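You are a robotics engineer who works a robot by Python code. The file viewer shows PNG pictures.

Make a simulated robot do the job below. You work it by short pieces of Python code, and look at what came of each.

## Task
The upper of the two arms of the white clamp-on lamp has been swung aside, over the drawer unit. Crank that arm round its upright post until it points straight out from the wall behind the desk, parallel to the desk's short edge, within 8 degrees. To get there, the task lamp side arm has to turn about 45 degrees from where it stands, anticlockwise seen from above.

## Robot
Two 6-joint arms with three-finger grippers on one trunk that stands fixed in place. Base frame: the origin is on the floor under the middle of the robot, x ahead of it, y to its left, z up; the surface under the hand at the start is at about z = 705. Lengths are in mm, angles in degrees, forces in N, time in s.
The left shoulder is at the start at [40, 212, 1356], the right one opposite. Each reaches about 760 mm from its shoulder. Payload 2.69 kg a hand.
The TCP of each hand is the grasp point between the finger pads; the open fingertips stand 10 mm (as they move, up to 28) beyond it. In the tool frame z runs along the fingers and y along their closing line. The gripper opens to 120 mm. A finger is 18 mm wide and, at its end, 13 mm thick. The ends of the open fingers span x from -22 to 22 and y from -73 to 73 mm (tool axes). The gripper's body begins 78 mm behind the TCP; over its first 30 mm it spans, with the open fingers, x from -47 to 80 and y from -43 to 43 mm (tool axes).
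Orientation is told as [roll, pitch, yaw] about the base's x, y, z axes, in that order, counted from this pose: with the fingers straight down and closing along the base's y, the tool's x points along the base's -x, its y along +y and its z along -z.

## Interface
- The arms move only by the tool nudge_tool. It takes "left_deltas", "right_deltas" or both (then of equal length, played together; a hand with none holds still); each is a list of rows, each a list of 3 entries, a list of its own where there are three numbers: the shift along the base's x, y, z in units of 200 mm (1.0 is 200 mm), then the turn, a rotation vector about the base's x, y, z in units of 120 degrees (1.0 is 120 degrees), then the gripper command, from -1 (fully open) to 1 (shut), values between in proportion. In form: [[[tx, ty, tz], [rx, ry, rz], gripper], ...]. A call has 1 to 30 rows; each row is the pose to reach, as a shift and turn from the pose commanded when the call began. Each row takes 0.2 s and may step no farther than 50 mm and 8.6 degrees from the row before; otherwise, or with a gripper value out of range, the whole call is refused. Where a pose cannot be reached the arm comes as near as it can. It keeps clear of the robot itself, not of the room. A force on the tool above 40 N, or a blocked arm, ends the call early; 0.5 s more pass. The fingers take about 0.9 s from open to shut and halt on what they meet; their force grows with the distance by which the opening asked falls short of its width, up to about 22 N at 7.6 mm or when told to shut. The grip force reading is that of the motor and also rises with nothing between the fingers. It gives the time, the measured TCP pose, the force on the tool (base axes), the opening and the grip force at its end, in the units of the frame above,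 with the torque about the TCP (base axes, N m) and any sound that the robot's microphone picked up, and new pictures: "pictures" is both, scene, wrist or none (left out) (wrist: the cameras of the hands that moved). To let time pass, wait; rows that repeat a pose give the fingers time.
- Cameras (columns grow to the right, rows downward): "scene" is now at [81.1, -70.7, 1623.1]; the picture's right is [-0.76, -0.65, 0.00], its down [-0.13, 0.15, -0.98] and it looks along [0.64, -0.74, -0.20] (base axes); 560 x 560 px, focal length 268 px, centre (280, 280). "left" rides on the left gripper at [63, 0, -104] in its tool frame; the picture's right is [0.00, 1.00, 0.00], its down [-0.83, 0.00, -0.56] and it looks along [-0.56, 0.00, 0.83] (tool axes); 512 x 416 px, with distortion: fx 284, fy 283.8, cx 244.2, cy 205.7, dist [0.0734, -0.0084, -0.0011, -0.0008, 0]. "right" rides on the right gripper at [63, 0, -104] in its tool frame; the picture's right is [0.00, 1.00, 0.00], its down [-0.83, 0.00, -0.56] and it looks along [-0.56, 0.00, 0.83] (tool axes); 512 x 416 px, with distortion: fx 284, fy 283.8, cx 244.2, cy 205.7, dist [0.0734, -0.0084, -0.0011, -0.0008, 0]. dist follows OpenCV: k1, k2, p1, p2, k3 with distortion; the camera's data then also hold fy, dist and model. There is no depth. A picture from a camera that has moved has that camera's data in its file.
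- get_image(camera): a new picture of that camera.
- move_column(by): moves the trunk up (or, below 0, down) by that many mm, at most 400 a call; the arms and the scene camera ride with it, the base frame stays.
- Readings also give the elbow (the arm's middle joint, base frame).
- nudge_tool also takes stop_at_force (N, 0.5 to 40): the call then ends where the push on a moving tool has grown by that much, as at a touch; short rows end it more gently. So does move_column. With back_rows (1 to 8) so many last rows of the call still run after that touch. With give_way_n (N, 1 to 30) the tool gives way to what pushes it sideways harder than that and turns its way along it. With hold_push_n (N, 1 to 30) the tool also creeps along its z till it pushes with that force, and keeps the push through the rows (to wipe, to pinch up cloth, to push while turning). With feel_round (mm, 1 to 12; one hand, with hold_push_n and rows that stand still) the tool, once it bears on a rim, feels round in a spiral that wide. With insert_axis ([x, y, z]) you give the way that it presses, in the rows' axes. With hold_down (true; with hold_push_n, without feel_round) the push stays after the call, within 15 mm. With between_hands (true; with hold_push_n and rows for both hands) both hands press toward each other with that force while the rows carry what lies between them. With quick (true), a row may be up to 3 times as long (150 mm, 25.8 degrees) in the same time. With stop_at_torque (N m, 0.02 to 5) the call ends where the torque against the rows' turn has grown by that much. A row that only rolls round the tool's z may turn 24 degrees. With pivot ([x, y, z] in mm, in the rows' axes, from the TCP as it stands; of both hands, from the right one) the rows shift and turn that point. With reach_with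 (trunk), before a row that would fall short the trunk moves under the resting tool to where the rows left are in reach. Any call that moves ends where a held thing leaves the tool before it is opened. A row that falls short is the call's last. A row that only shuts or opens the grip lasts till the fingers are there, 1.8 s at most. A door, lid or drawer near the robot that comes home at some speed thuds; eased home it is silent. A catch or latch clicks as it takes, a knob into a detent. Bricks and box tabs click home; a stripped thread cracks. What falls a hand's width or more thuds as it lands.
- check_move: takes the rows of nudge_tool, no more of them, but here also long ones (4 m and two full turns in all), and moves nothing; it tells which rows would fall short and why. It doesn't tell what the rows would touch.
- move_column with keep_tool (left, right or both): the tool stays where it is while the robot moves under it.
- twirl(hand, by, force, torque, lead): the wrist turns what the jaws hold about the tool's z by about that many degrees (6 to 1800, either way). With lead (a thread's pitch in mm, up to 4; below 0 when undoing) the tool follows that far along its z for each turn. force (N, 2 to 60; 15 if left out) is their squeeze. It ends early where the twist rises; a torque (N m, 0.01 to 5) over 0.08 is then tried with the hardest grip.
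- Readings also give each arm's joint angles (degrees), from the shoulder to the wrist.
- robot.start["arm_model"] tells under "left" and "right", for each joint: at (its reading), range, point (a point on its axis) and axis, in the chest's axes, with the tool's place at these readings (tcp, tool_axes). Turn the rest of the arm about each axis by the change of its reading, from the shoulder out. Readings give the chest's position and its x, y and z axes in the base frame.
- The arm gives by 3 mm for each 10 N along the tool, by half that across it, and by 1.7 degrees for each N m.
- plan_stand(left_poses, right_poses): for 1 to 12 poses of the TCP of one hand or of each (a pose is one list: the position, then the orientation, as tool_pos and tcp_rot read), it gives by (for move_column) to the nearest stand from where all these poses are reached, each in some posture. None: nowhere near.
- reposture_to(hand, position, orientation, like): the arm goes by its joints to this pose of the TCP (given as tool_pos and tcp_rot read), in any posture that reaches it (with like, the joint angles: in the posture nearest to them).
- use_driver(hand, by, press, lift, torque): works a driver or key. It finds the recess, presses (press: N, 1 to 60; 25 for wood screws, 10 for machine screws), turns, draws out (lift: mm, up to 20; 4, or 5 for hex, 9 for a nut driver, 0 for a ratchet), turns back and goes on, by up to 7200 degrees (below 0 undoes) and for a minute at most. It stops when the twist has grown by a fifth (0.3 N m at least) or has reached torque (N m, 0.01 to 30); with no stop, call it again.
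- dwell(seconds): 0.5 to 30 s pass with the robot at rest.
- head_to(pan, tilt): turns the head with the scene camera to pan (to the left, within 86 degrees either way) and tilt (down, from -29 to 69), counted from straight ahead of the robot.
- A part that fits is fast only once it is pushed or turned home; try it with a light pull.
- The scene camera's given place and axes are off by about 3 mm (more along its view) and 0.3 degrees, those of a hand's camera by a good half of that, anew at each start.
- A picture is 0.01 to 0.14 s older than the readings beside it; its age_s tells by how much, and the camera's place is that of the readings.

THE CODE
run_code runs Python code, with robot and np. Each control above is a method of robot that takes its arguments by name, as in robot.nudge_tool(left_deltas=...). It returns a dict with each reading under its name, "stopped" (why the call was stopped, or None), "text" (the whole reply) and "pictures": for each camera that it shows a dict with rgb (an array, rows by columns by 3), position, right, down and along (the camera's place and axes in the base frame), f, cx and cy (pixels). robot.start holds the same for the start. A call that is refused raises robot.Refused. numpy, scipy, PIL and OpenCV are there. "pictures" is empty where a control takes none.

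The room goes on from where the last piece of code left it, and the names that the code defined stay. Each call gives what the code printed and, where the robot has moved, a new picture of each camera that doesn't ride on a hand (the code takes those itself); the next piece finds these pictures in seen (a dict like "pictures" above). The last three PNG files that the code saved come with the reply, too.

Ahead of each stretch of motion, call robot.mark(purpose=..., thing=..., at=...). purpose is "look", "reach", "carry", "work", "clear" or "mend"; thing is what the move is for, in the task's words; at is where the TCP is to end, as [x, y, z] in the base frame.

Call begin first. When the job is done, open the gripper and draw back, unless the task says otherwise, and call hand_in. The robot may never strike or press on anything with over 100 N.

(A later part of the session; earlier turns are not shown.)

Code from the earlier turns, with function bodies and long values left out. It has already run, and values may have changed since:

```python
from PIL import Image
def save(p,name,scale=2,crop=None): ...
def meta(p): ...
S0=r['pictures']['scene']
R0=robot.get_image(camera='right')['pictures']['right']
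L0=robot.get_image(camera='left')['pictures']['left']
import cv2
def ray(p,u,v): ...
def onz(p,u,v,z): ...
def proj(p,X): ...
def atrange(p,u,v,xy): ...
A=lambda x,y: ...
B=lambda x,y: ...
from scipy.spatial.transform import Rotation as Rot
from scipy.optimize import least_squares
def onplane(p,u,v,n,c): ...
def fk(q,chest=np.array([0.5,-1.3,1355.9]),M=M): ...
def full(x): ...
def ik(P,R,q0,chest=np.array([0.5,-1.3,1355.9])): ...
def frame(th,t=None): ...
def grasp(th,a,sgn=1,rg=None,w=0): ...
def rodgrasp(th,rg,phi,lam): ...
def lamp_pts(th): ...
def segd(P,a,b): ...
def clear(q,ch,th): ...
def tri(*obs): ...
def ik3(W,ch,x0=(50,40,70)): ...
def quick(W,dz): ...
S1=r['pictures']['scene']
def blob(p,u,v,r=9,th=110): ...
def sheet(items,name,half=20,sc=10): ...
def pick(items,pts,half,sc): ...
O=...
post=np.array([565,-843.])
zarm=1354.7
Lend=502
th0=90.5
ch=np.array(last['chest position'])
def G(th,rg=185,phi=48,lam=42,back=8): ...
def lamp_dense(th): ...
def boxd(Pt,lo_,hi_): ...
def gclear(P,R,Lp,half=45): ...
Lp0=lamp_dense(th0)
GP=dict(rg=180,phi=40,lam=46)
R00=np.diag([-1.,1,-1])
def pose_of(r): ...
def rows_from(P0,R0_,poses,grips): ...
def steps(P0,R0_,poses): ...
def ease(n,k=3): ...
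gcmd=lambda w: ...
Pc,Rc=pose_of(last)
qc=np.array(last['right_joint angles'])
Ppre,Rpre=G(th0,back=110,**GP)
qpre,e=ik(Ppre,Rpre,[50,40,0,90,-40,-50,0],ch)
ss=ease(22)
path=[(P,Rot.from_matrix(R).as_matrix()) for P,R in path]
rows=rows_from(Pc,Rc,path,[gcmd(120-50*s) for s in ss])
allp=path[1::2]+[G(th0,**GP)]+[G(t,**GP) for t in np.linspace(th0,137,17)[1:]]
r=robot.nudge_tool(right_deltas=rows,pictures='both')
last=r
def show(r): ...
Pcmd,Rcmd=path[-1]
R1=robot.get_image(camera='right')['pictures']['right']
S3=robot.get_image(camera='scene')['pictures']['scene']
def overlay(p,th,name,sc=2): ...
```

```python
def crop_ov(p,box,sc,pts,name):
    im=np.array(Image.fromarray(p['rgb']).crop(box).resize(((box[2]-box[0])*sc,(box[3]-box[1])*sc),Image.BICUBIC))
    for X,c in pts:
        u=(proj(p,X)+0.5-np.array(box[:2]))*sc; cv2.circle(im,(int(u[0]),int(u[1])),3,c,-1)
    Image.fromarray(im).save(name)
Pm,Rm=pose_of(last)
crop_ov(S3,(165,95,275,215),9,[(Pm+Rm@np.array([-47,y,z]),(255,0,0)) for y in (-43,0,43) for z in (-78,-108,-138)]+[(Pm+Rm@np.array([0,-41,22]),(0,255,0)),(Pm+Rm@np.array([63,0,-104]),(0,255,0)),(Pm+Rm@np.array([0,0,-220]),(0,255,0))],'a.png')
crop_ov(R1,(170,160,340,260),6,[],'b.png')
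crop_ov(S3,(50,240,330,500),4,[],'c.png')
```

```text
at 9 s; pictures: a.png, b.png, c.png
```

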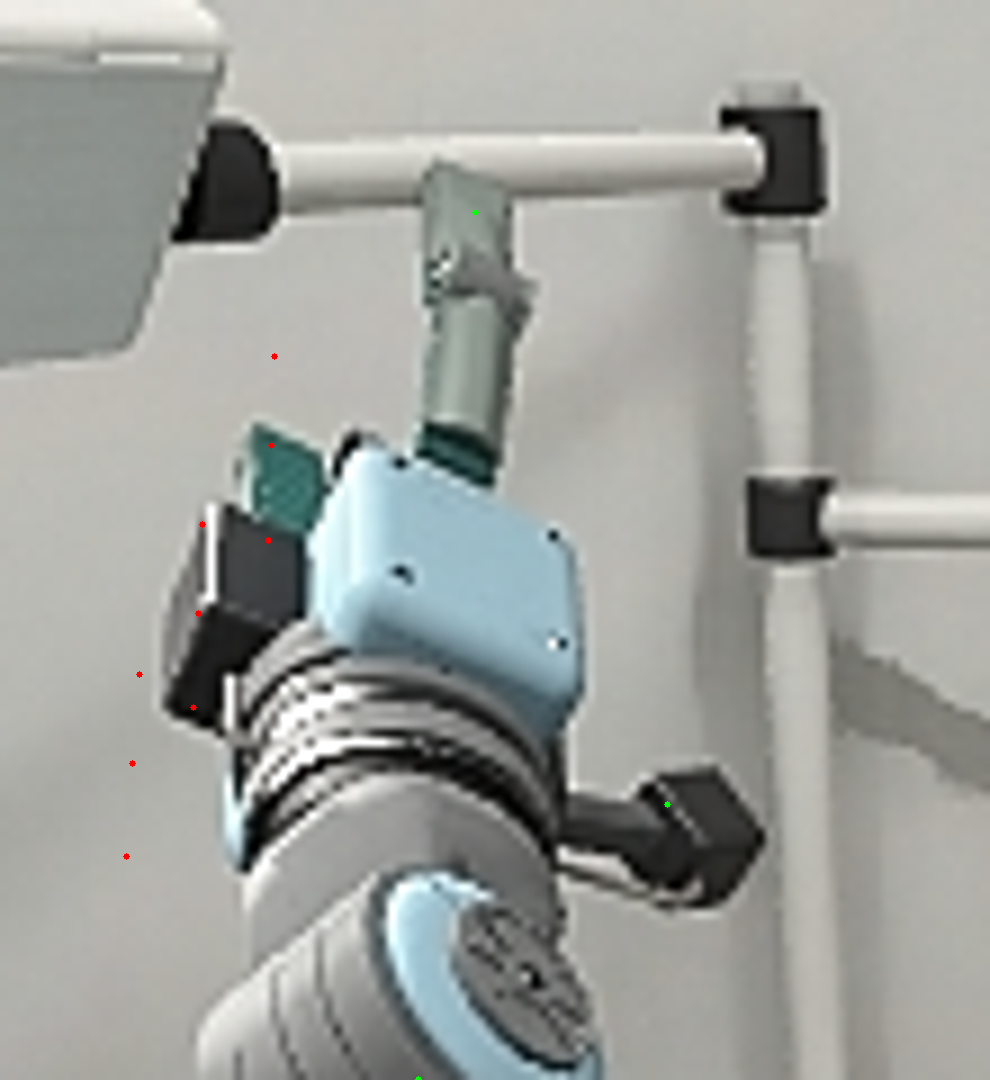

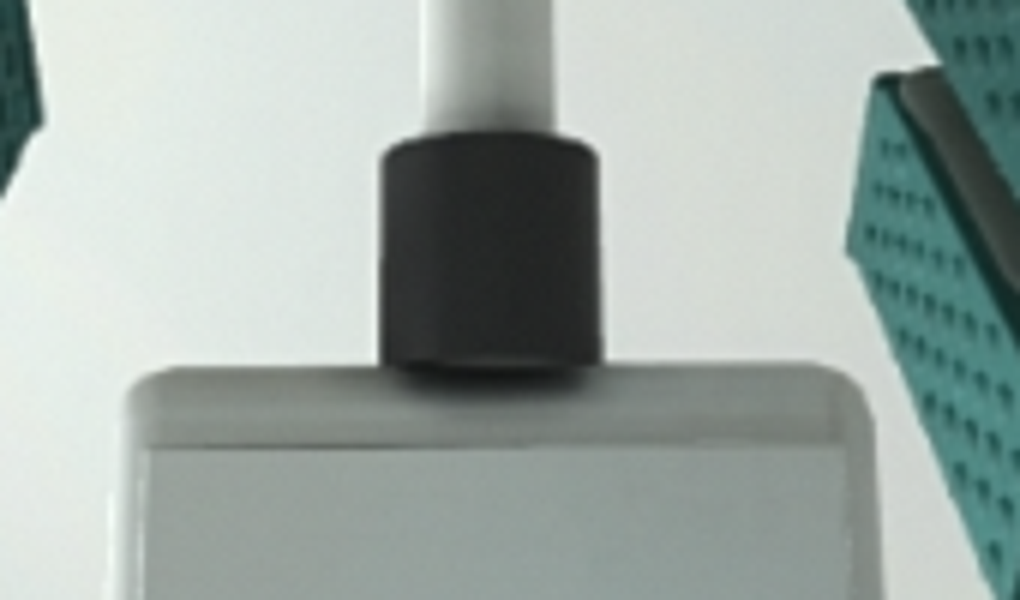

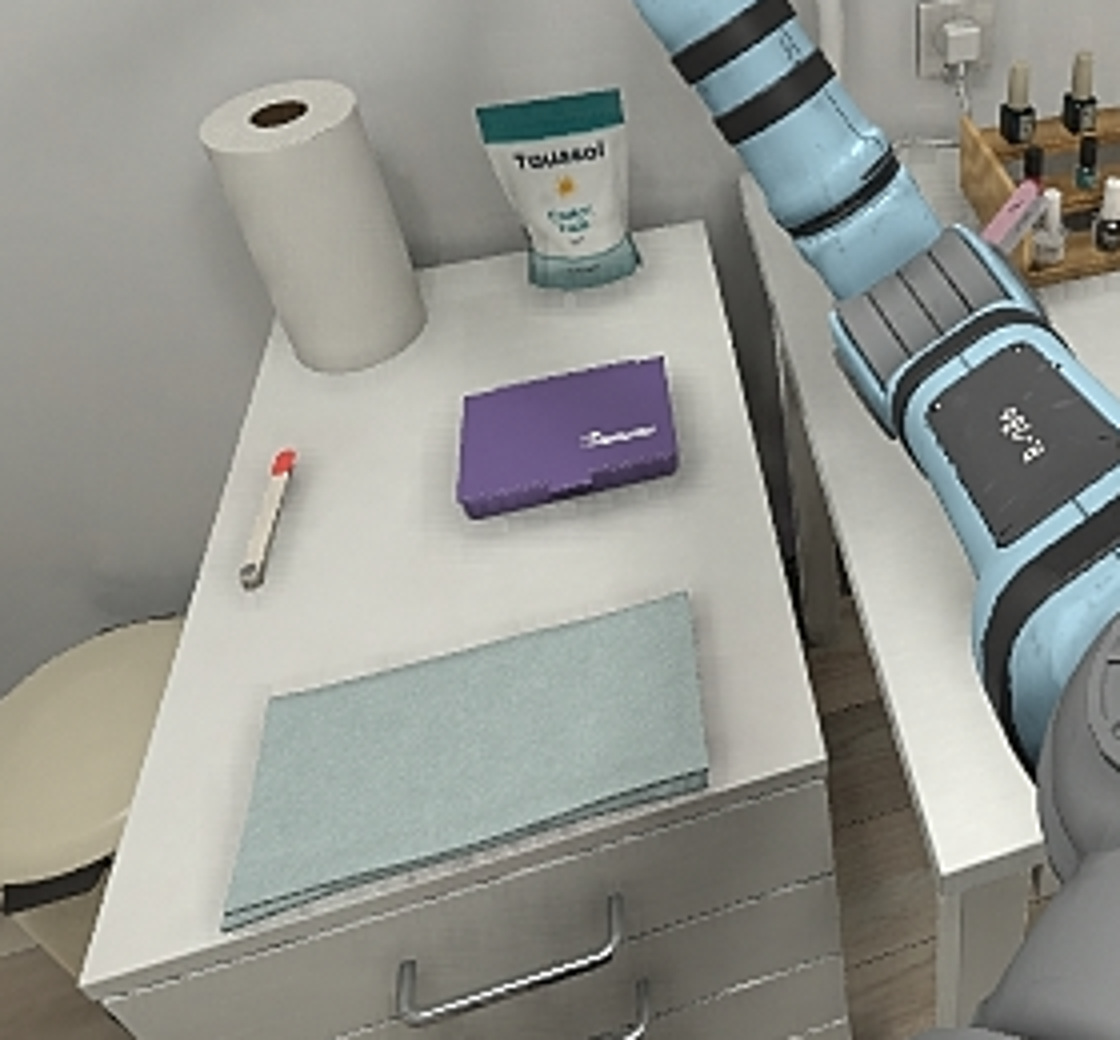

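```python
b6=lambda x,y:(170+x/6-0.5,160+y/6-0.5); c4=lambda x,y:(50+x/4-0.5,240+y/4-0.5); h2=lambda x,y:(x/2-0.5,y/2-0.5)
OB={k:list(v) for k,v in O.items()}
OB['dif_ti'].append((R1,*b6(148,449))); OB['dif_bi'].append((R1,*b6(846,443))); OB['rodend'].append((R1,*b6(490,156)))
OB['corner']=[(R0,*h2(650,124)),(S3,*c4(80,986)),(S1,*h2(215,1043)),(L0,*h2(213,106))]
OB['red']=[(R0,*h2(355,351)),(S3,*c4(285,461)),(L0,*h2(28,293))]
OB['hole']=[(R0,*h2(137,579)),(S3,*c4(279,114)),(S1,*h2(280,641)),(S0,*h2(380,848))]
OB['box1']=[(R0,*h2(34,130)),(S3,*c4(663,357))]
OB['box2']=[(R0,*h2(223,273)),(S3,*c4(464,397))]
OB['towel']=[(R0,*h2(477,183)),(S3,*c4(270,698)),(S1,*h2(286,911))]
keys=list(OB); X0=np.array([tri(*OB[k])[0] for k in keys])
def corr(p,b):
    Cm=np.c_[p['right'],p['down'],p['along']]; C2=Cm@Rot.from_rotvec(np.radians(b[3:])).as_matrix()
    q=dict(p); q['position']=p['position']+Cm@b[:3]; q['right'],q['down'],q['along']=C2.T; return q
def cid(p): return 2 if p is L0 else (1 if 'dist' in p else 0)
sig=np.array([3,3,5,.3,.3,.3]+[1.7,1.7,2.5,.2,.2,.2]*2)
def fres(x):
    bs=x[:18].reshape(3,6); X=x[18:].reshape(-1,3); o=[]
    for k,Xk in zip(keys,X):
        for p,u,v in OB[k]: o+=list((proj(corr(p,bs[cid(p)]),Xk)-[u,v])/0.6)
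    return np.r_[o,x[:18]/sig,(X[keys.index('hub'),2]-X[keys.index('rodend'),2])/1.0]
s=least_squares(fres,np.r_[np.zeros(18),X0.ravel()],diff_step=None,x_scale='jac')
bs=s.x[:18].reshape(3,6); XX=dict(zip(keys,s.x[18:].reshape(-1,3)))
sd=np.sqrt(np.diag(np.linalg.inv(s.jac.T@s.jac)))[18:].reshape(-1,3)
print(np.round(bs,2).tolist(),np.sqrt((s.fun**2).mean()))
for k,e_ in zip(keys,sd): print(k,XX[k],e_)
for k in ('rodend','end'):
    d=XX[k]-XX['hub']; print(k,np.linalg.norm(d),np.degrees(np.arctan2(d[1],d[0])))
d=XX['dif_bi']-XX['dif_ti']; print(np.linalg.norm(d),np.degrees(np.arctan2(-d[2],d[0])))
S3c=corr(S3,bs[0]); a=onz(S3c,*c4(741,176),750); b=onz(S3c,*c4(942,874),750); print('desk short edge',a,b,np.degrees(np.arctan2(*(b-a)[1::-1])))
```

```text
[[-0.25, -0.25, 1.87, -0.23, 0.13, 0.02], [-0.33, 0.94, 0.76, -0.09, 0.03, 0.04], [0.19, -0.36, -1.37, 0.07, -0.03, -0.03]] 0.48049938207016973
hub [ 564.9 -845.9 1349.8] [4.4 5.6 1.7]
rodend [ 565.6 -610.6 1349.7] [2.3 1.3 1.5]
dif_ti [ 535.7 -575.6 1373.3] [1.9 1.2 1.5]
dif_bi [ 581.4 -575.6 1314. ] [2.6 1.2 1.3]
dif_to [ 532.5 -350.7 1372.7] [2.9 1.9 1.4]
dif_bo [ 583.1 -354.7 1313.9] [3.4 2.1 1.7]
end [ 561.  -345.  1351.8] [3.1 1.9 1.5]
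corner [560.1 -78.8 700.9] [2.1 1.5 3.5]
red [ 765.4 -350.4  716.6] [3.5 2.6 4.6]
hole [ 854.9 -487.   933.4] [6.7 4.6 5.5]
box1 [ 569.4 -567.6  731. ] [2.7 4.  5.1]
box2 [ 678.8 -453.8  734.7] [3.5 3.4 5.7]
towel [ 603.  -223.5  713.9] [2.6 1.7 4.3]
rodend 235.3320178732449 89.81137593112865
end 500.9463274248831 90.44409776231429
74.79868093376108 52.37288455404843
desk short edge [ 655.4 -800.9  750. ] [ 176.5 -317.8  750. ] 134.75254205164674
at 9 s; pictures: none, as the robot has not moved
```

```python
post=np.array([565.7,-846.]); zarm=1349.8; th0=90.2; Lend=501
Lp0=lamp_dense(th0)-2*frame(th0)[0]
Pg,Rg=G(th0,**GP); print(Pg,gclear(Pg,Rg,Lp0))
q=np.array(last['right_joint angles'])
for th in np.linspace(th0,136,8):
    q,e=ik(*G(th,**GP),q,ch); print(round(th),q,round(e,1))
print('tracking offset',Pm-Pcmd,np.degrees(Rot.from_matrix(Rm@Rcmd.T).as_rotvec()))
ss=np.array([.08,.22,.40,.58,.74,.87,.96,1.0])
dv=Pg-Pcmd; zl=Rg[:,2]; dl=(dv@zl)*zl; dt=dv-dl; rv=Rot.from_matrix(Rg@Rcmd.T).as_rotvec()
path=[(Pcmd+s_*dl+min(1,2*s_)*dt,Rot.from_rotvec(rv*s_).as_matrix()@Rcmd) for s_ in ss]
rows=rows_from(Pcmd,Rcmd,path,[gcmd(70-20*s_) for s_ in ss])
allp=path+[G(t,**GP) for t in np.linspace(th0,136,19)[1:]]
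print(robot.check_move(right_deltas=rows_from(Pcmd,Rcmd,allp,[0]*len(allp)))['text'])
```

```text
[ 560.8 -660.3 1346.2] [ 4.8 13.4]
90 [ 79.1  37.9   0.   47.9 -53.  -21.8  -9.1] 0.0
97 [ 71.8  44.6   0.   59.9 -23.  -23.  -27.8] 0.0
103 [ 66.2  52.1   0.   66.2  -0.5 -23.  -37.7] 0.0
110 [ 61.4  59.8   0.   68.3  21.9 -20.7 -47.3] 0.0
116 [ 57.7  66.8   0.   66.6  52.7 -17.5 -66.8] 0.0
123 [ 57.1  71.5   0.   60.8  92.9 -19.8 -99.7] 0.0
129 [  65.1   71.9    0.    49.5  111.8  -32.8 -120.5] 0.0
136 [  94.    67.4    0.    23.8  101.7  -54.9 -135.4] 0.0
tracking offset [ 1.3 -1.1  0.2] [-0.1 -0.  -0. ]
every row is in reach
at 9 s; pictures: scene
```

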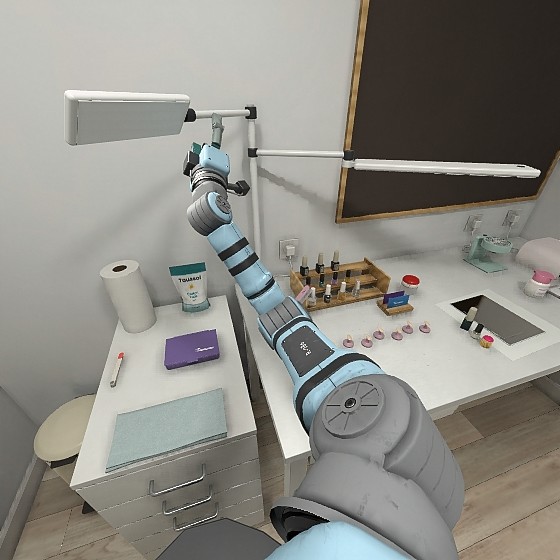

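```python
dv=Pg-Pm; dl=(dv@zl)*zl; dt=dv-dl
path=[(Pm+s_*dl+min(1,2*s_)*dt,Rot.from_rotvec(rv*s_).as_matrix()@Rcmd) for s_ in ss]
rows=rows_from(Pm,Rcmd,path,[gcmd(70-20*s_) for s_ in ss])
robot.mark(purpose="reach",thing="upper arm of the white clamp-on lamp",at=Pg.round(1).tolist())
r=robot.nudge_tool(right_deltas=rows); last=r; show(r)
Pcmd,Rcmd=path[-1]
R2=robot.get_image(camera='right')['pictures']['right']; S4=robot.get_image(camera='scene')['pictures']['scene']
overlay(corr(R2,bs[1]),th0,'a.png'); save(S4,'b.png',5,(50,70,290,230))
```

```text
stopped None
clock 11.1
right_tool_pos [559.6, -659.3, 1346.4]
right_tcp_rot [-120.4, -27.1, 52.0]
right_force [-0.3, 0.4, -0.5]
right_torque [-0.01, 0.02, -0.01]
right_grip_width 49.4
right_grasp_force 0.1
right_joint angles [78.0, 38.0, 0.0, 49.3, -52.2, -22.1, -9.6]
right_elbow [273.3, -393.2, 1113.9]
right joints allow a turn about the tool's z of [180.0, -160.0]
chest position [0.9, 0.6, 1135.3]
at 11 s; pictures: scene, a.png, b.png
```

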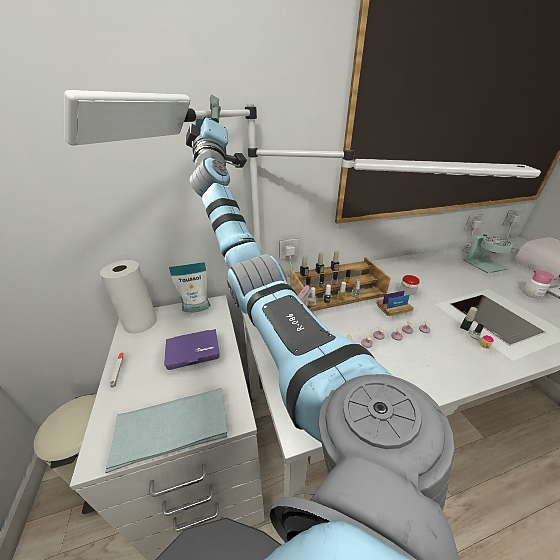

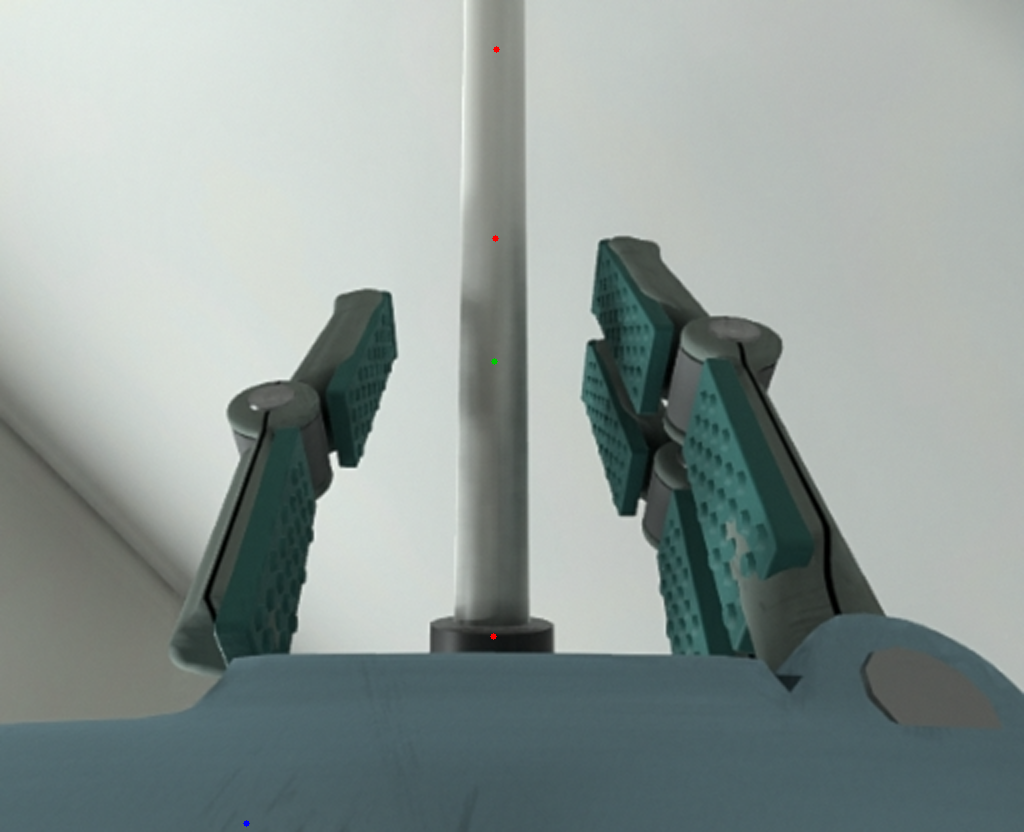

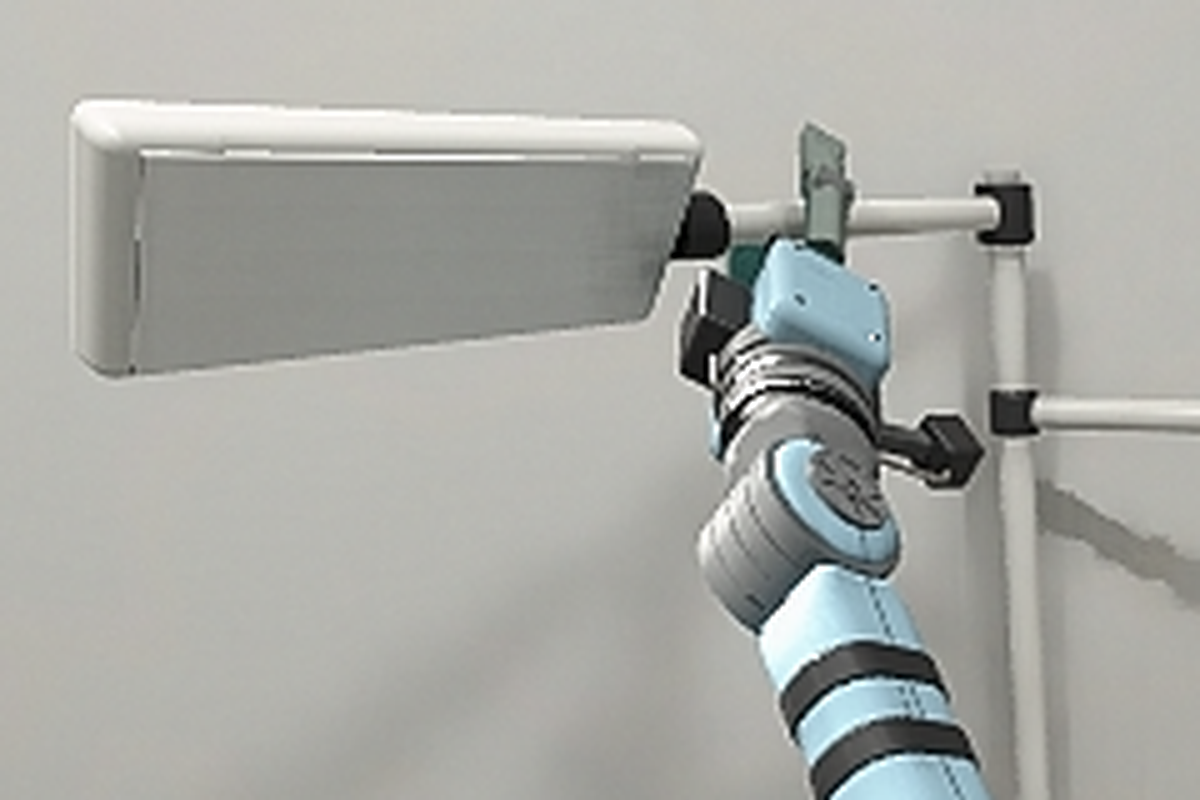

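```python
r=robot.nudge_tool(right_deltas=[[[0,0,0],[0,0,0],1.0]]); last=r; show(r)
R3=robot.get_image(camera='right')['pictures']['right']; overlay(corr(R3,bs[1]),th0,'a.png')
Pm,Rm=pose_of(last)
def arc(P,R,angs):
    H=np.r_[post,0]; o=[]
    for a in angs:
        Z=Rot.from_euler('z',a,degrees=True).as_matrix(); o.append((H+Z@(P-H),Z@R))
    return o
angs=ease(28,3)*(134.8-th0)
path=arc(Pm,Rm,angs); rows=rows_from(Pm,Rm,path,[1]*len(path))
print(steps(Pm,Rm,path).max(0),path[-1][0]); print(robot.check_move(right_deltas=rows)['text'])
```

```text
stopped None
clock 12.1
right_tool_pos [560.0, -659.8, 1346.5]
right_tcp_rot [-120.5, -27.2, 51.9]
right_force [1.1, -1.3, 1.3]
right_mean force [0.18, -0.69, 0.37]
right_torque [-0.02, -0.06, 0.08]
right_grip_width 15.6
right_grasp_force 22.1
right_joint angles [78.2, 38.0, 0.0, 49.2, -52.0, -22.1, -9.8]
right_elbow [273.3, -393.2, 1113.9]
right joints allow a turn about the tool's z of [180.0, -160.0]
chest position [0.4, -0.9, 1136.4]
[5.8 1.8] [ 430.9 -717.4 1346.5]
every row is in reach
at 12 s; pictures: scene, a.png
```

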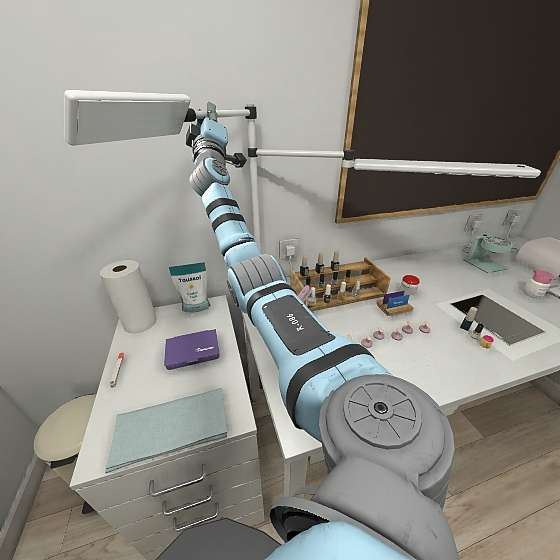

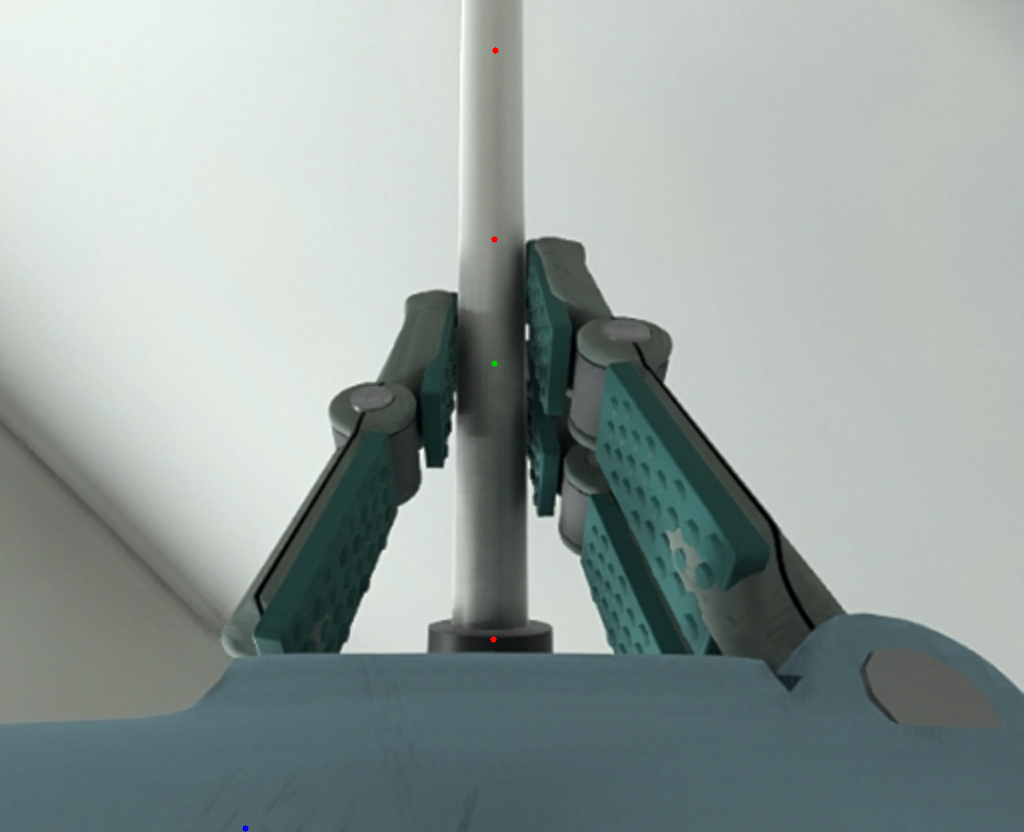

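```python
robot.mark(purpose="work",thing="upper arm of the white clamp-on lamp",at=path[-1][0].round(1).tolist())
r=robot.nudge_tool(right_deltas=rows,stop_at_force=22); last=r; print(r['text'])
R4=robot.get_image(camera='right')['pictures']['right']; S5=robot.get_image(camera='scene')['pictures']['scene']
P2,R2m=pose_of(last)
an=lambda P:np.degrees(np.arctan2(P[1]-post[1],P[0]-post[0]))
thn=th0+an(P2)-an(Pm); print('angle by tcp',thn,'tool turn',np.degrees(Rot.from_matrix(R2m@Rm.T).as_rotvec()))
overlay(corr(R4,bs[1]),thn,'a.png'); overlay(corr(S5,bs[0]),thn,'b.png')
```

```text
clock: 18.9
left_tool_pos: [550.4, 214.3, 1074.7]
left_tcp_rot: [0.0, 0.0, -0.1]
left_force: [0.0, -0.5, -0.3]
left_torque: [0.02, 0.0, -0.03]
left_grip_width: 119.8
left_grasp_force: 0.0
left_joint angles: [101.1, 0.0, 0.0, 13.7, 0.0, -114.8, 0.0]
left_elbow: [321.2, 212.7, 1219.2]
right_tool_pos: [430.9, -715.2, 1345.9]
right_tcp_rot: [-120.1, -27.2, 96.7]
right_force: [-4.3, 7.8, 0.0]
right_torque: [-0.15, 0.08, 0.15]
right_grip_width: 15.6
right_grasp_force: 21.9
right_joint angles: [82.9, 69.2, 0.0, 32.7, 108.4, -49.8, -131.1]
right_elbow: [147.0, -487.8, 1150.4]
right joints allow a turn about the tool's z of: [300.0, -40.0]
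trunk travel left (down, up): [-263.0, 235.0]
chest position: [0.4, -0.4, 1136.5]
chest axes: [[1.0, -0.0002, 0.0002], [0.0002, 1.0, -0.0011], [-0.0002, 0.0011, 1.0]]
head pan, tilt: [-62.0, 33.1]
angle by tcp 134.30941815700953 tool turn [ 0.1  0.4 45. ]
at 19 s; pictures: scene, a.png, b.png
```

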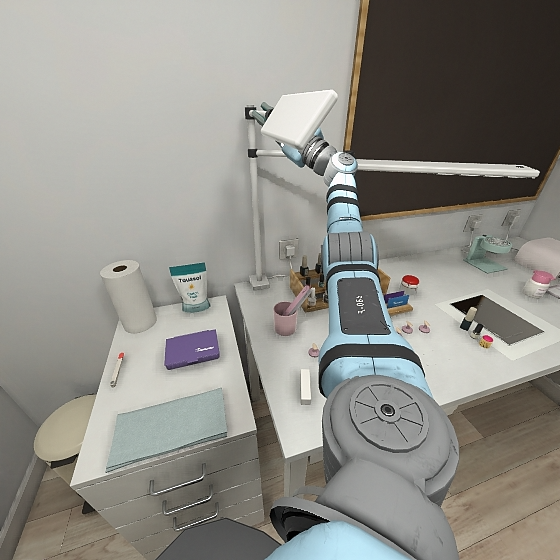

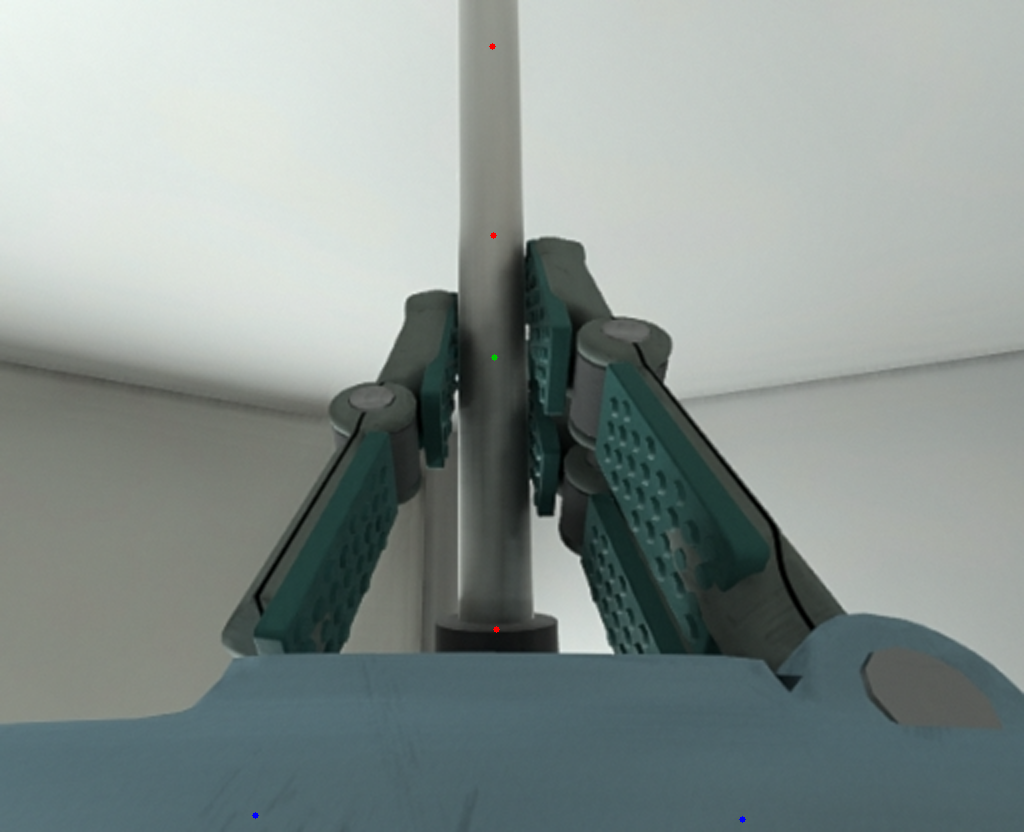

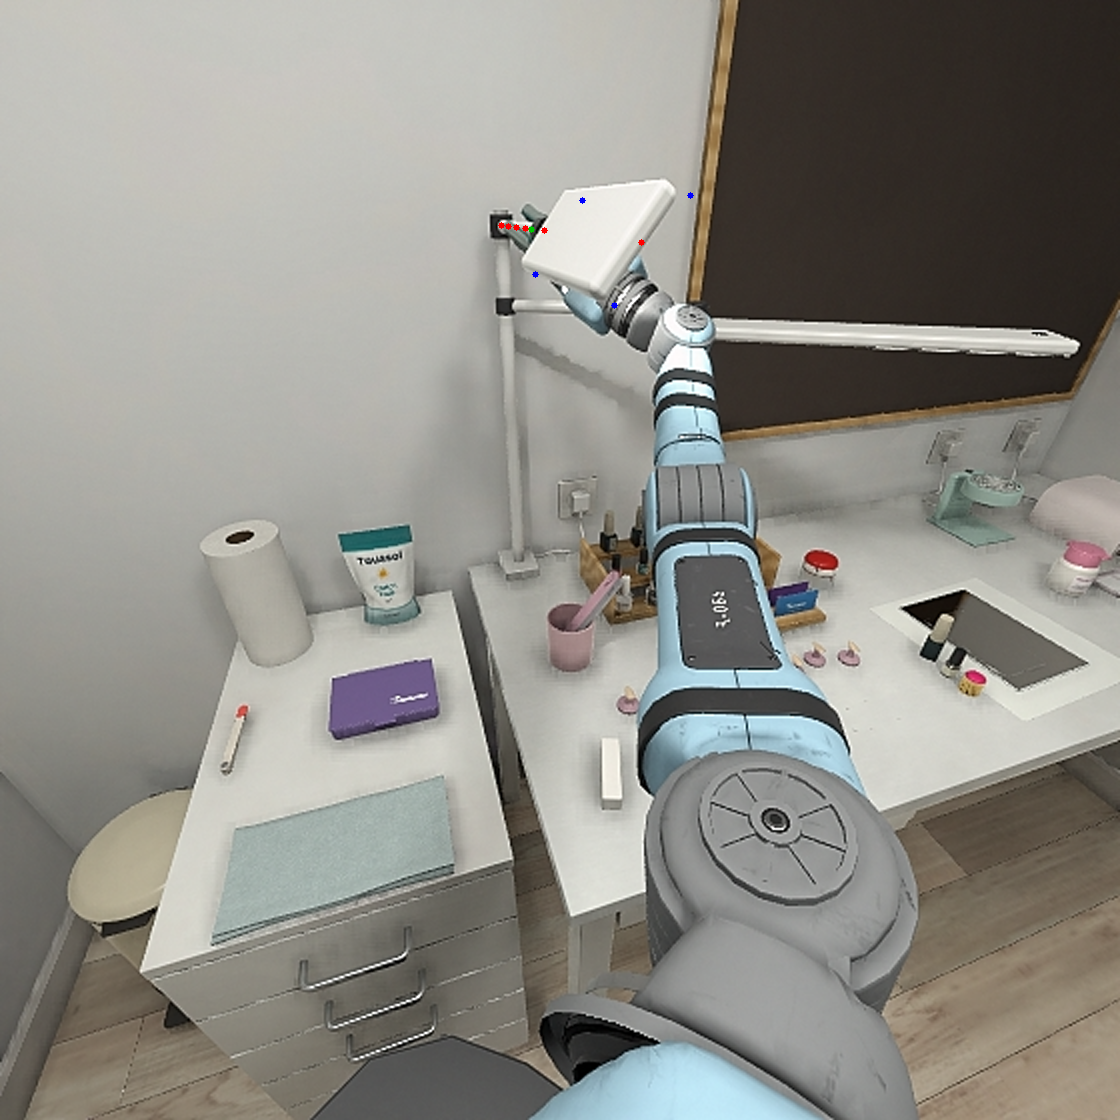

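```python
er,ew,en=frame(thn); H=np.r_[post,zarm]
rodp=np.array([H+r_*er+8*(np.cos(a)*ew+np.sin(a)*en) for r_ in np.linspace(20,236,55) for a in np.linspace(0,6.28,12)])
LpE=np.vstack([lamp_dense(thn)-2*er,rodp])
low=np.array([np.array([565,-846,1245])+t*np.array([-0.946,-0.325,0]) for t in np.linspace(0,700,50)])
def fclear(P,R,w):
    Pt=(LpE-P)@R
    return np.array([min(boxd(Pt,[-22,w/2,-78],[22,w/2+20,28]),boxd(Pt,[-12,-w/2-20,-78],[12,-w/2,28])),boxd(Pt,[-47,-43,-150],[80,43,-78])])
ch=np.array(last['chest position']); zt=R2m[:,2]
for name,v in dict(a=-110*zt,b=-100*zt+np.array([0,0,-30]),c=-90*zt+np.array([20,20,-50]),d=-110*zt+np.array([20,25,-45])).items():
    q=np.array(last['right_joint angles']); print(name,v)
    for s_ in (0.2,0.4,0.6,0.8,1):
        q,e=ik(P2+s_*v,R2m,q,ch); pts=fk(q,ch)[2]
        print('  ',q,round(e,1),fclear(P2+s_*v,R2m,90),round(segd(low,pts[5],P2+s_*v)))
```

```text
a [-97.5  13.9 -49.1]
   [  60.2   77.7    0.    44.5  129.8  -41.3 -129.7] 0.0 [26.  31.3] 198
   [  36.5   87.7    0.    46.8  164.   -37.5 -143.5] 5.8 [26.  46.8] 202
   [  37.7   87.9    0.    41.5  164.   -45.1 -144.4] 17.8 [26.  62.3] 207
   [  38.8   88.2    0.    36.   164.   -52.9 -145.3] 28.2 [26.2 77.8] 212
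   [  39.9   88.5    0.    30.3  164.   -60.5 -146.3] 36.8 [36.3 93.3] 218
b [-88.6  12.7 -74.6]
   [  58.    78.     0.    44.6  132.7  -40.6 -131.4] 0.0 [29.3 33.7] 195
   [  36.8   86.4    0.    45.9  164.   -38.4 -145. ] 6.8 [30.8 51.6] 197
   [  38.1   86.     0.    40.   164.   -46.5 -146.6] 19.1 [33.5 69.5] 200
   [  39.3   85.6    0.    33.8  164.   -54.8 -148.3] 29.4 [41.  87.5] 204
   [  40.6   85.3    0.    27.4  164.   -62.8 -150.2] 37.7 [ 54.8 105.4] 210
c [-59.7  31.4 -90.1]
   [  55.5   78.1    0.    46.1  135.1  -38.7 -132.2] 0.0 [26.1 30.5] 196
   [  36.4   85.     0.    47.9  164.   -36.2 -145.9] 7.9 [16.1 45.2] 198
   [  37.5   84.     0.    43.   164.   -43.5 -147.9] 21.6 [17.6 59.9] 202
   [  38.6   82.9    0.    37.6  164.   -51.1 -150.1] 33.7 [22.4 74.6] 209
   [  39.9   81.8    0.    31.8  164.   -58.9 -152.6] 44.2 [35.9 89.4] 217
d [-77.5  38.9 -94.1]
   [  49.5   80.6    0.    48.1  142.7  -36.3 -134.4] 0.0 [26.5 32.1] 198
   [  36.7   85.4    0.    46.5  164.   -38.7 -145.9] 13.4 [18.  48.5] 202
   [  37.9   84.5    0.    40.7  164.   -47.4 -147.9] 29.0 [17.1 64.8] 209
   [  39.3   83.5    0.    34.2  164.   -56.5 -150.3] 42.6 [27.7 81.2] 218
   [  40.7   82.5    0.    27.4  164.   -65.6 -152.9] 54.2 [44.2 97.5] 229
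at 19 s; pictures: none, as the robot has not moved
```

```python
qc=np.array(last['right_joint angles']); Pf,Rf,_=fk(qc,ch); dP=P2-Pf; dR=R2m@Rot.from_matrix(Rf).as_matrix().T
def jp(q):
    P,R,pts=fk(q,ch); return P+dP,dR@Rot.from_matrix(R).as_matrix(),pts
def lowclear(P,R):
    Pt=(low-P)@R; return min(boxd(Pt,[-22,-65,-78],[22,65,28]),boxd(Pt,[-47,-50,-260],[90,50,-78]))-45
SS=np.linspace(0.1,1,10)
def cost(x):
    o=list(x*np.array([.25,.4,.25,.1,.1,.1])); 
    for s_ in SS:
        P,R,pts=jp(qc+full(x)*s_); c=fclear(P,R,90)
        o+=[max(0,26-c[0]),max(0,16+50*s_-c[1]),0.5*max(0,85-lowclear(P,R))]
    o+=[max(0,85-c[0]),max(0,qc[1]+x[1]-74),max(0,qc[5]+x[4]+22)]
    return np.array(o)
best=min((least_squares(cost,np.array(x0,float)) for x0 in ([-20,0,10,0,25,0],[-25,-3,10,20,10,-10])),key=lambda s:s.cost)
x=best.x; print(x,best.cost,qc+full(x))
for s_ in SS:
    P,R,pts=jp(qc+full(x)*s_); print(P,(P-P2)@R2m,fclear(P,R,90),round(lowclear(P,R)),clear(qc+full(x)*s_,ch,thn))
ss=ease(8,2); path=[jp(qc+full(x)*s_)[:2] for s_ in ss]; print(steps(P2,R2m,path).max(0))
rows=[[[0,0,0],[0,0,0],gcmd(90)]]+rows_from(P2,R2m,path,[gcmd(90+30*s_) for s_ in np.clip(ss,0,1)])
print(robot.check_move(right_deltas=rows)['text'])
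```

```text
[ 15.8   9.6   1.3 -36.8 -24.1   8.4] 45.545295184597116 [  98.7   78.8    0.    34.    71.6  -73.9 -122.7]
[ 423.1 -716.6 1346.1] [ 0.4 -4.3 -6.7] [27.4 20.7] 80 [114.8 100.8  17.5]
[ 414.9 -718.7 1345.1] [  1.9  -8.2 -14.1] [26.6 24.5] 81 [114.8 103.6  24.1]
[ 406.3 -721.6 1343. ] [  4.4 -11.7 -22.3] [26.5 29.6] 83 [115.4 106.2  30.9]
[ 397.2 -725.1 1339.8] [  8.  -15.  -31.3] [28.1 35.9] 83 [116.4 109.   37.5]
[ 387.6 -729.2 1335.5] [ 12.6 -17.9 -41.2] [30.7 43.3] 84 [117.9 111.8  44.6]
[ 377.5 -733.8 1330.4] [ 18.  -20.5 -51.9] [38.  51.7] 84 [119.8 115.1  53.4]
[ 366.8 -738.8 1324.2] [ 24.1 -22.9 -63.5] [46.9 60.9] 85 [122.2 119.   63.5]
[ 355.5 -744.2 1317.2] [ 30.9 -25.1 -76. ] [57. 71.] 85 [124.9 123.2  73.9]
[ 343.5 -749.7 1309.3] [ 38.2 -26.9 -89.4] [69.8 81.7] 85 [128.1 127.9  85.1]
[ 330.9 -755.4 1300.6] [  45.9  -28.5 -103.7] [84.7 93.1] 85 [131.6 132.8  97.2]
[24.   4.6]
every row is in reach
at 19 s; pictures: scene
```

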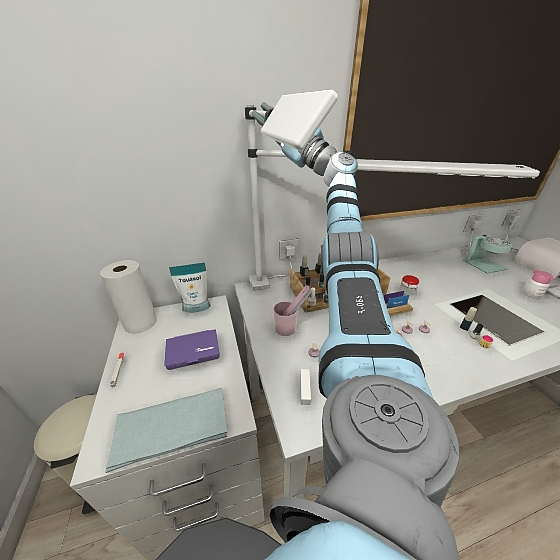

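```python
robot.mark(purpose="clear",thing="upper arm of the white clamp-on lamp",at=path[-1][0].round(1).tolist())
r=robot.nudge_tool(right_deltas=rows); last=r; print(r['text'])
R5=robot.get_image(camera='right')['pictures']['right']; S6=robot.get_image(camera='scene')['pictures']['scene']
overlay(corr(R5,bs[1]),134.8,'a.png'); overlay(corr(S6,bs[0]),134.8,'b.png'); crop_ov(S6,(235,75,365,175),8,[],'c.png')
```

```text
clock: 22.6
left_tool_pos: [551.3, 212.1, 1075.0]
left_tcp_rot: [0.0, 0.0, -0.1]
left_force: [0.3, 0.1, -0.6]
left_torque: [-0.01, -0.01, 0.0]
left_grip_width: 119.8
left_grasp_force: 0.1
left_joint angles: [100.4, 0.0, 0.0, 15.3, 0.0, -115.6, 0.0]
left_elbow: [324.9, 211.5, 1216.7]
right_tool_pos: [331.6, -759.0, 1299.5]
right_tcp_rot: [-93.6, -21.6, 78.7]
right_force: [1.0, -0.9, -0.8]
right_torque: [-0.02, 0.0, -0.03]
right_grip_width: 118.7
right_grasp_force: 0.1
right_joint angles: [101.4, 78.1, 0.0, 32.4, 69.5, -74.0, -123.8]
right_elbow: [93.0, -500.0, 1176.5]
right joints allow a turn about the tool's z of: [290.0, -50.0]
trunk travel left (down, up): [-263.0, 234.0]
chest position: [-0.9, -0.3, 1136.7]
chest axes: [[1.0, 0.0, -0.0002], [0.0, 1.0, 0.0003], [0.0002, -0.0003, 1.0]]
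head pan, tilt: [-62.0, 33.1]
at 23 s; pictures: scene, a.png, b.png, c.png
```

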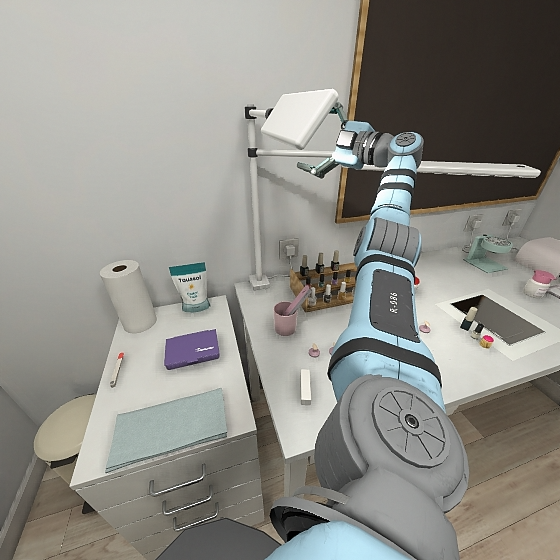

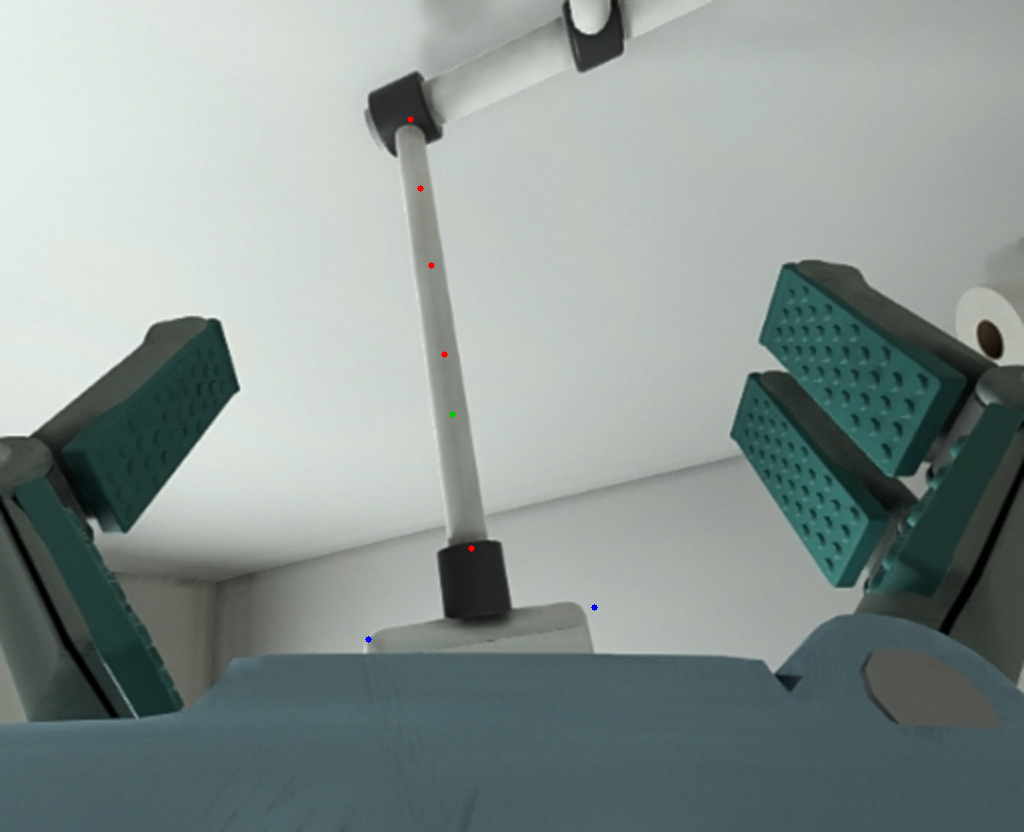

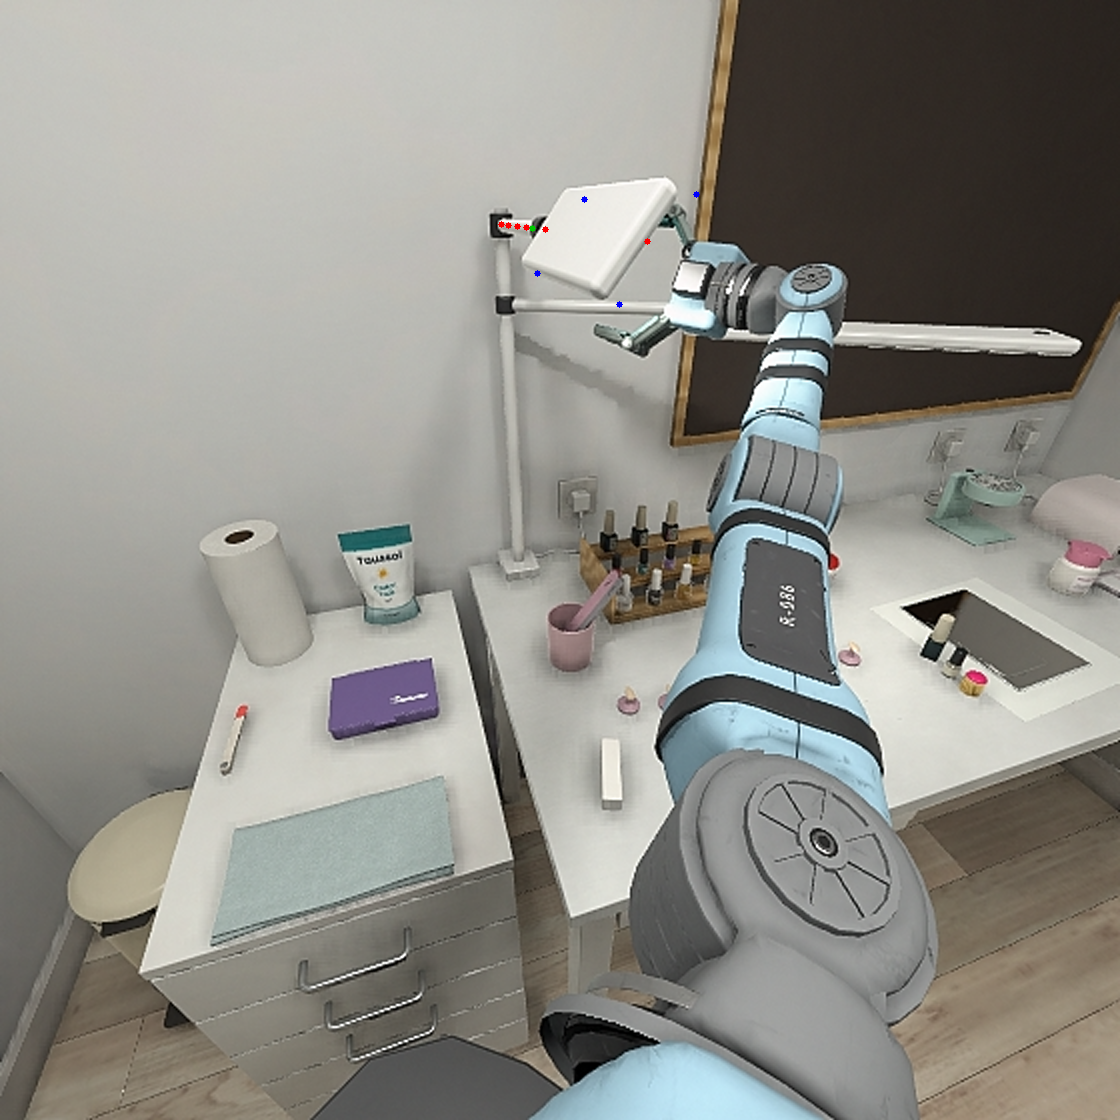

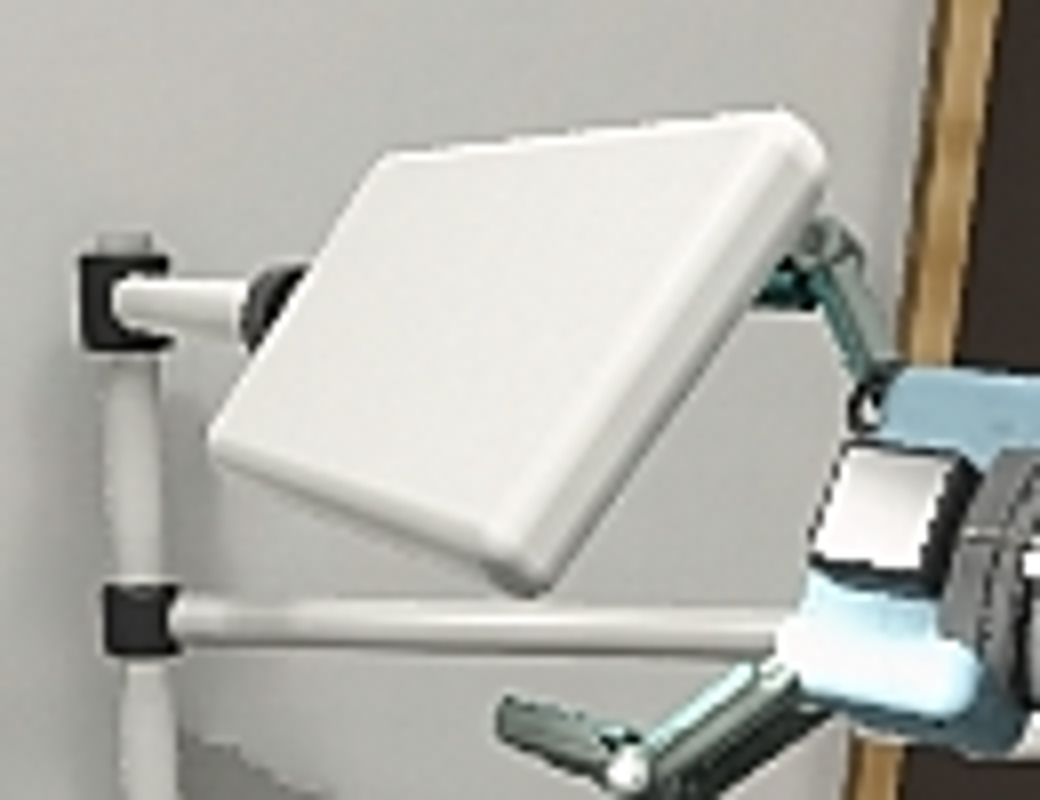

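```python
c8=lambda x,y:(235+x/8-0.5,75+y/8-0.5); S6c=corr(S6,bs[0]); R5c=corr(R5,bs[1])
hub=tri((S6c,*c8(125,303)),(R5c,*h2(406,115))); kn=tri((S6c,*c8(290,318)),(R5c,*h2(469,546)))
print(hub,kn); d=kn[0]-hub[0]; print('rod heading',np.degrees(np.arctan2(d[1],d[0])))
ths=np.arange(120,150,.1); print('head end heading',ths[np.argmin([abs(proj(S6c,np.r_[post,zarm]+Lend*frame(t)[0])[0]-c8(660,352)[0]) for t in ths])])
print('clear',fclear(*pose_of(last),120),lowclear(*pose_of(last)))
```

```text
(array([ 567.5, -848.6, 1350. ]), [array([ 0.2, -0.7]), array([ 1.6, -0.3])]) (array([ 401.3, -676.3, 1350.7]), [array([ 0.1, -0.4]), array([ 1.1, -0.3])])
rod heading 133.96488993078552
head end heading 133.79999999999922
clear [92.2 95.5] 81.10399562971594
at 23 s; pictures: none, as the robot has not moved
```

Request:
hand_in()

```text
Handed in.
```

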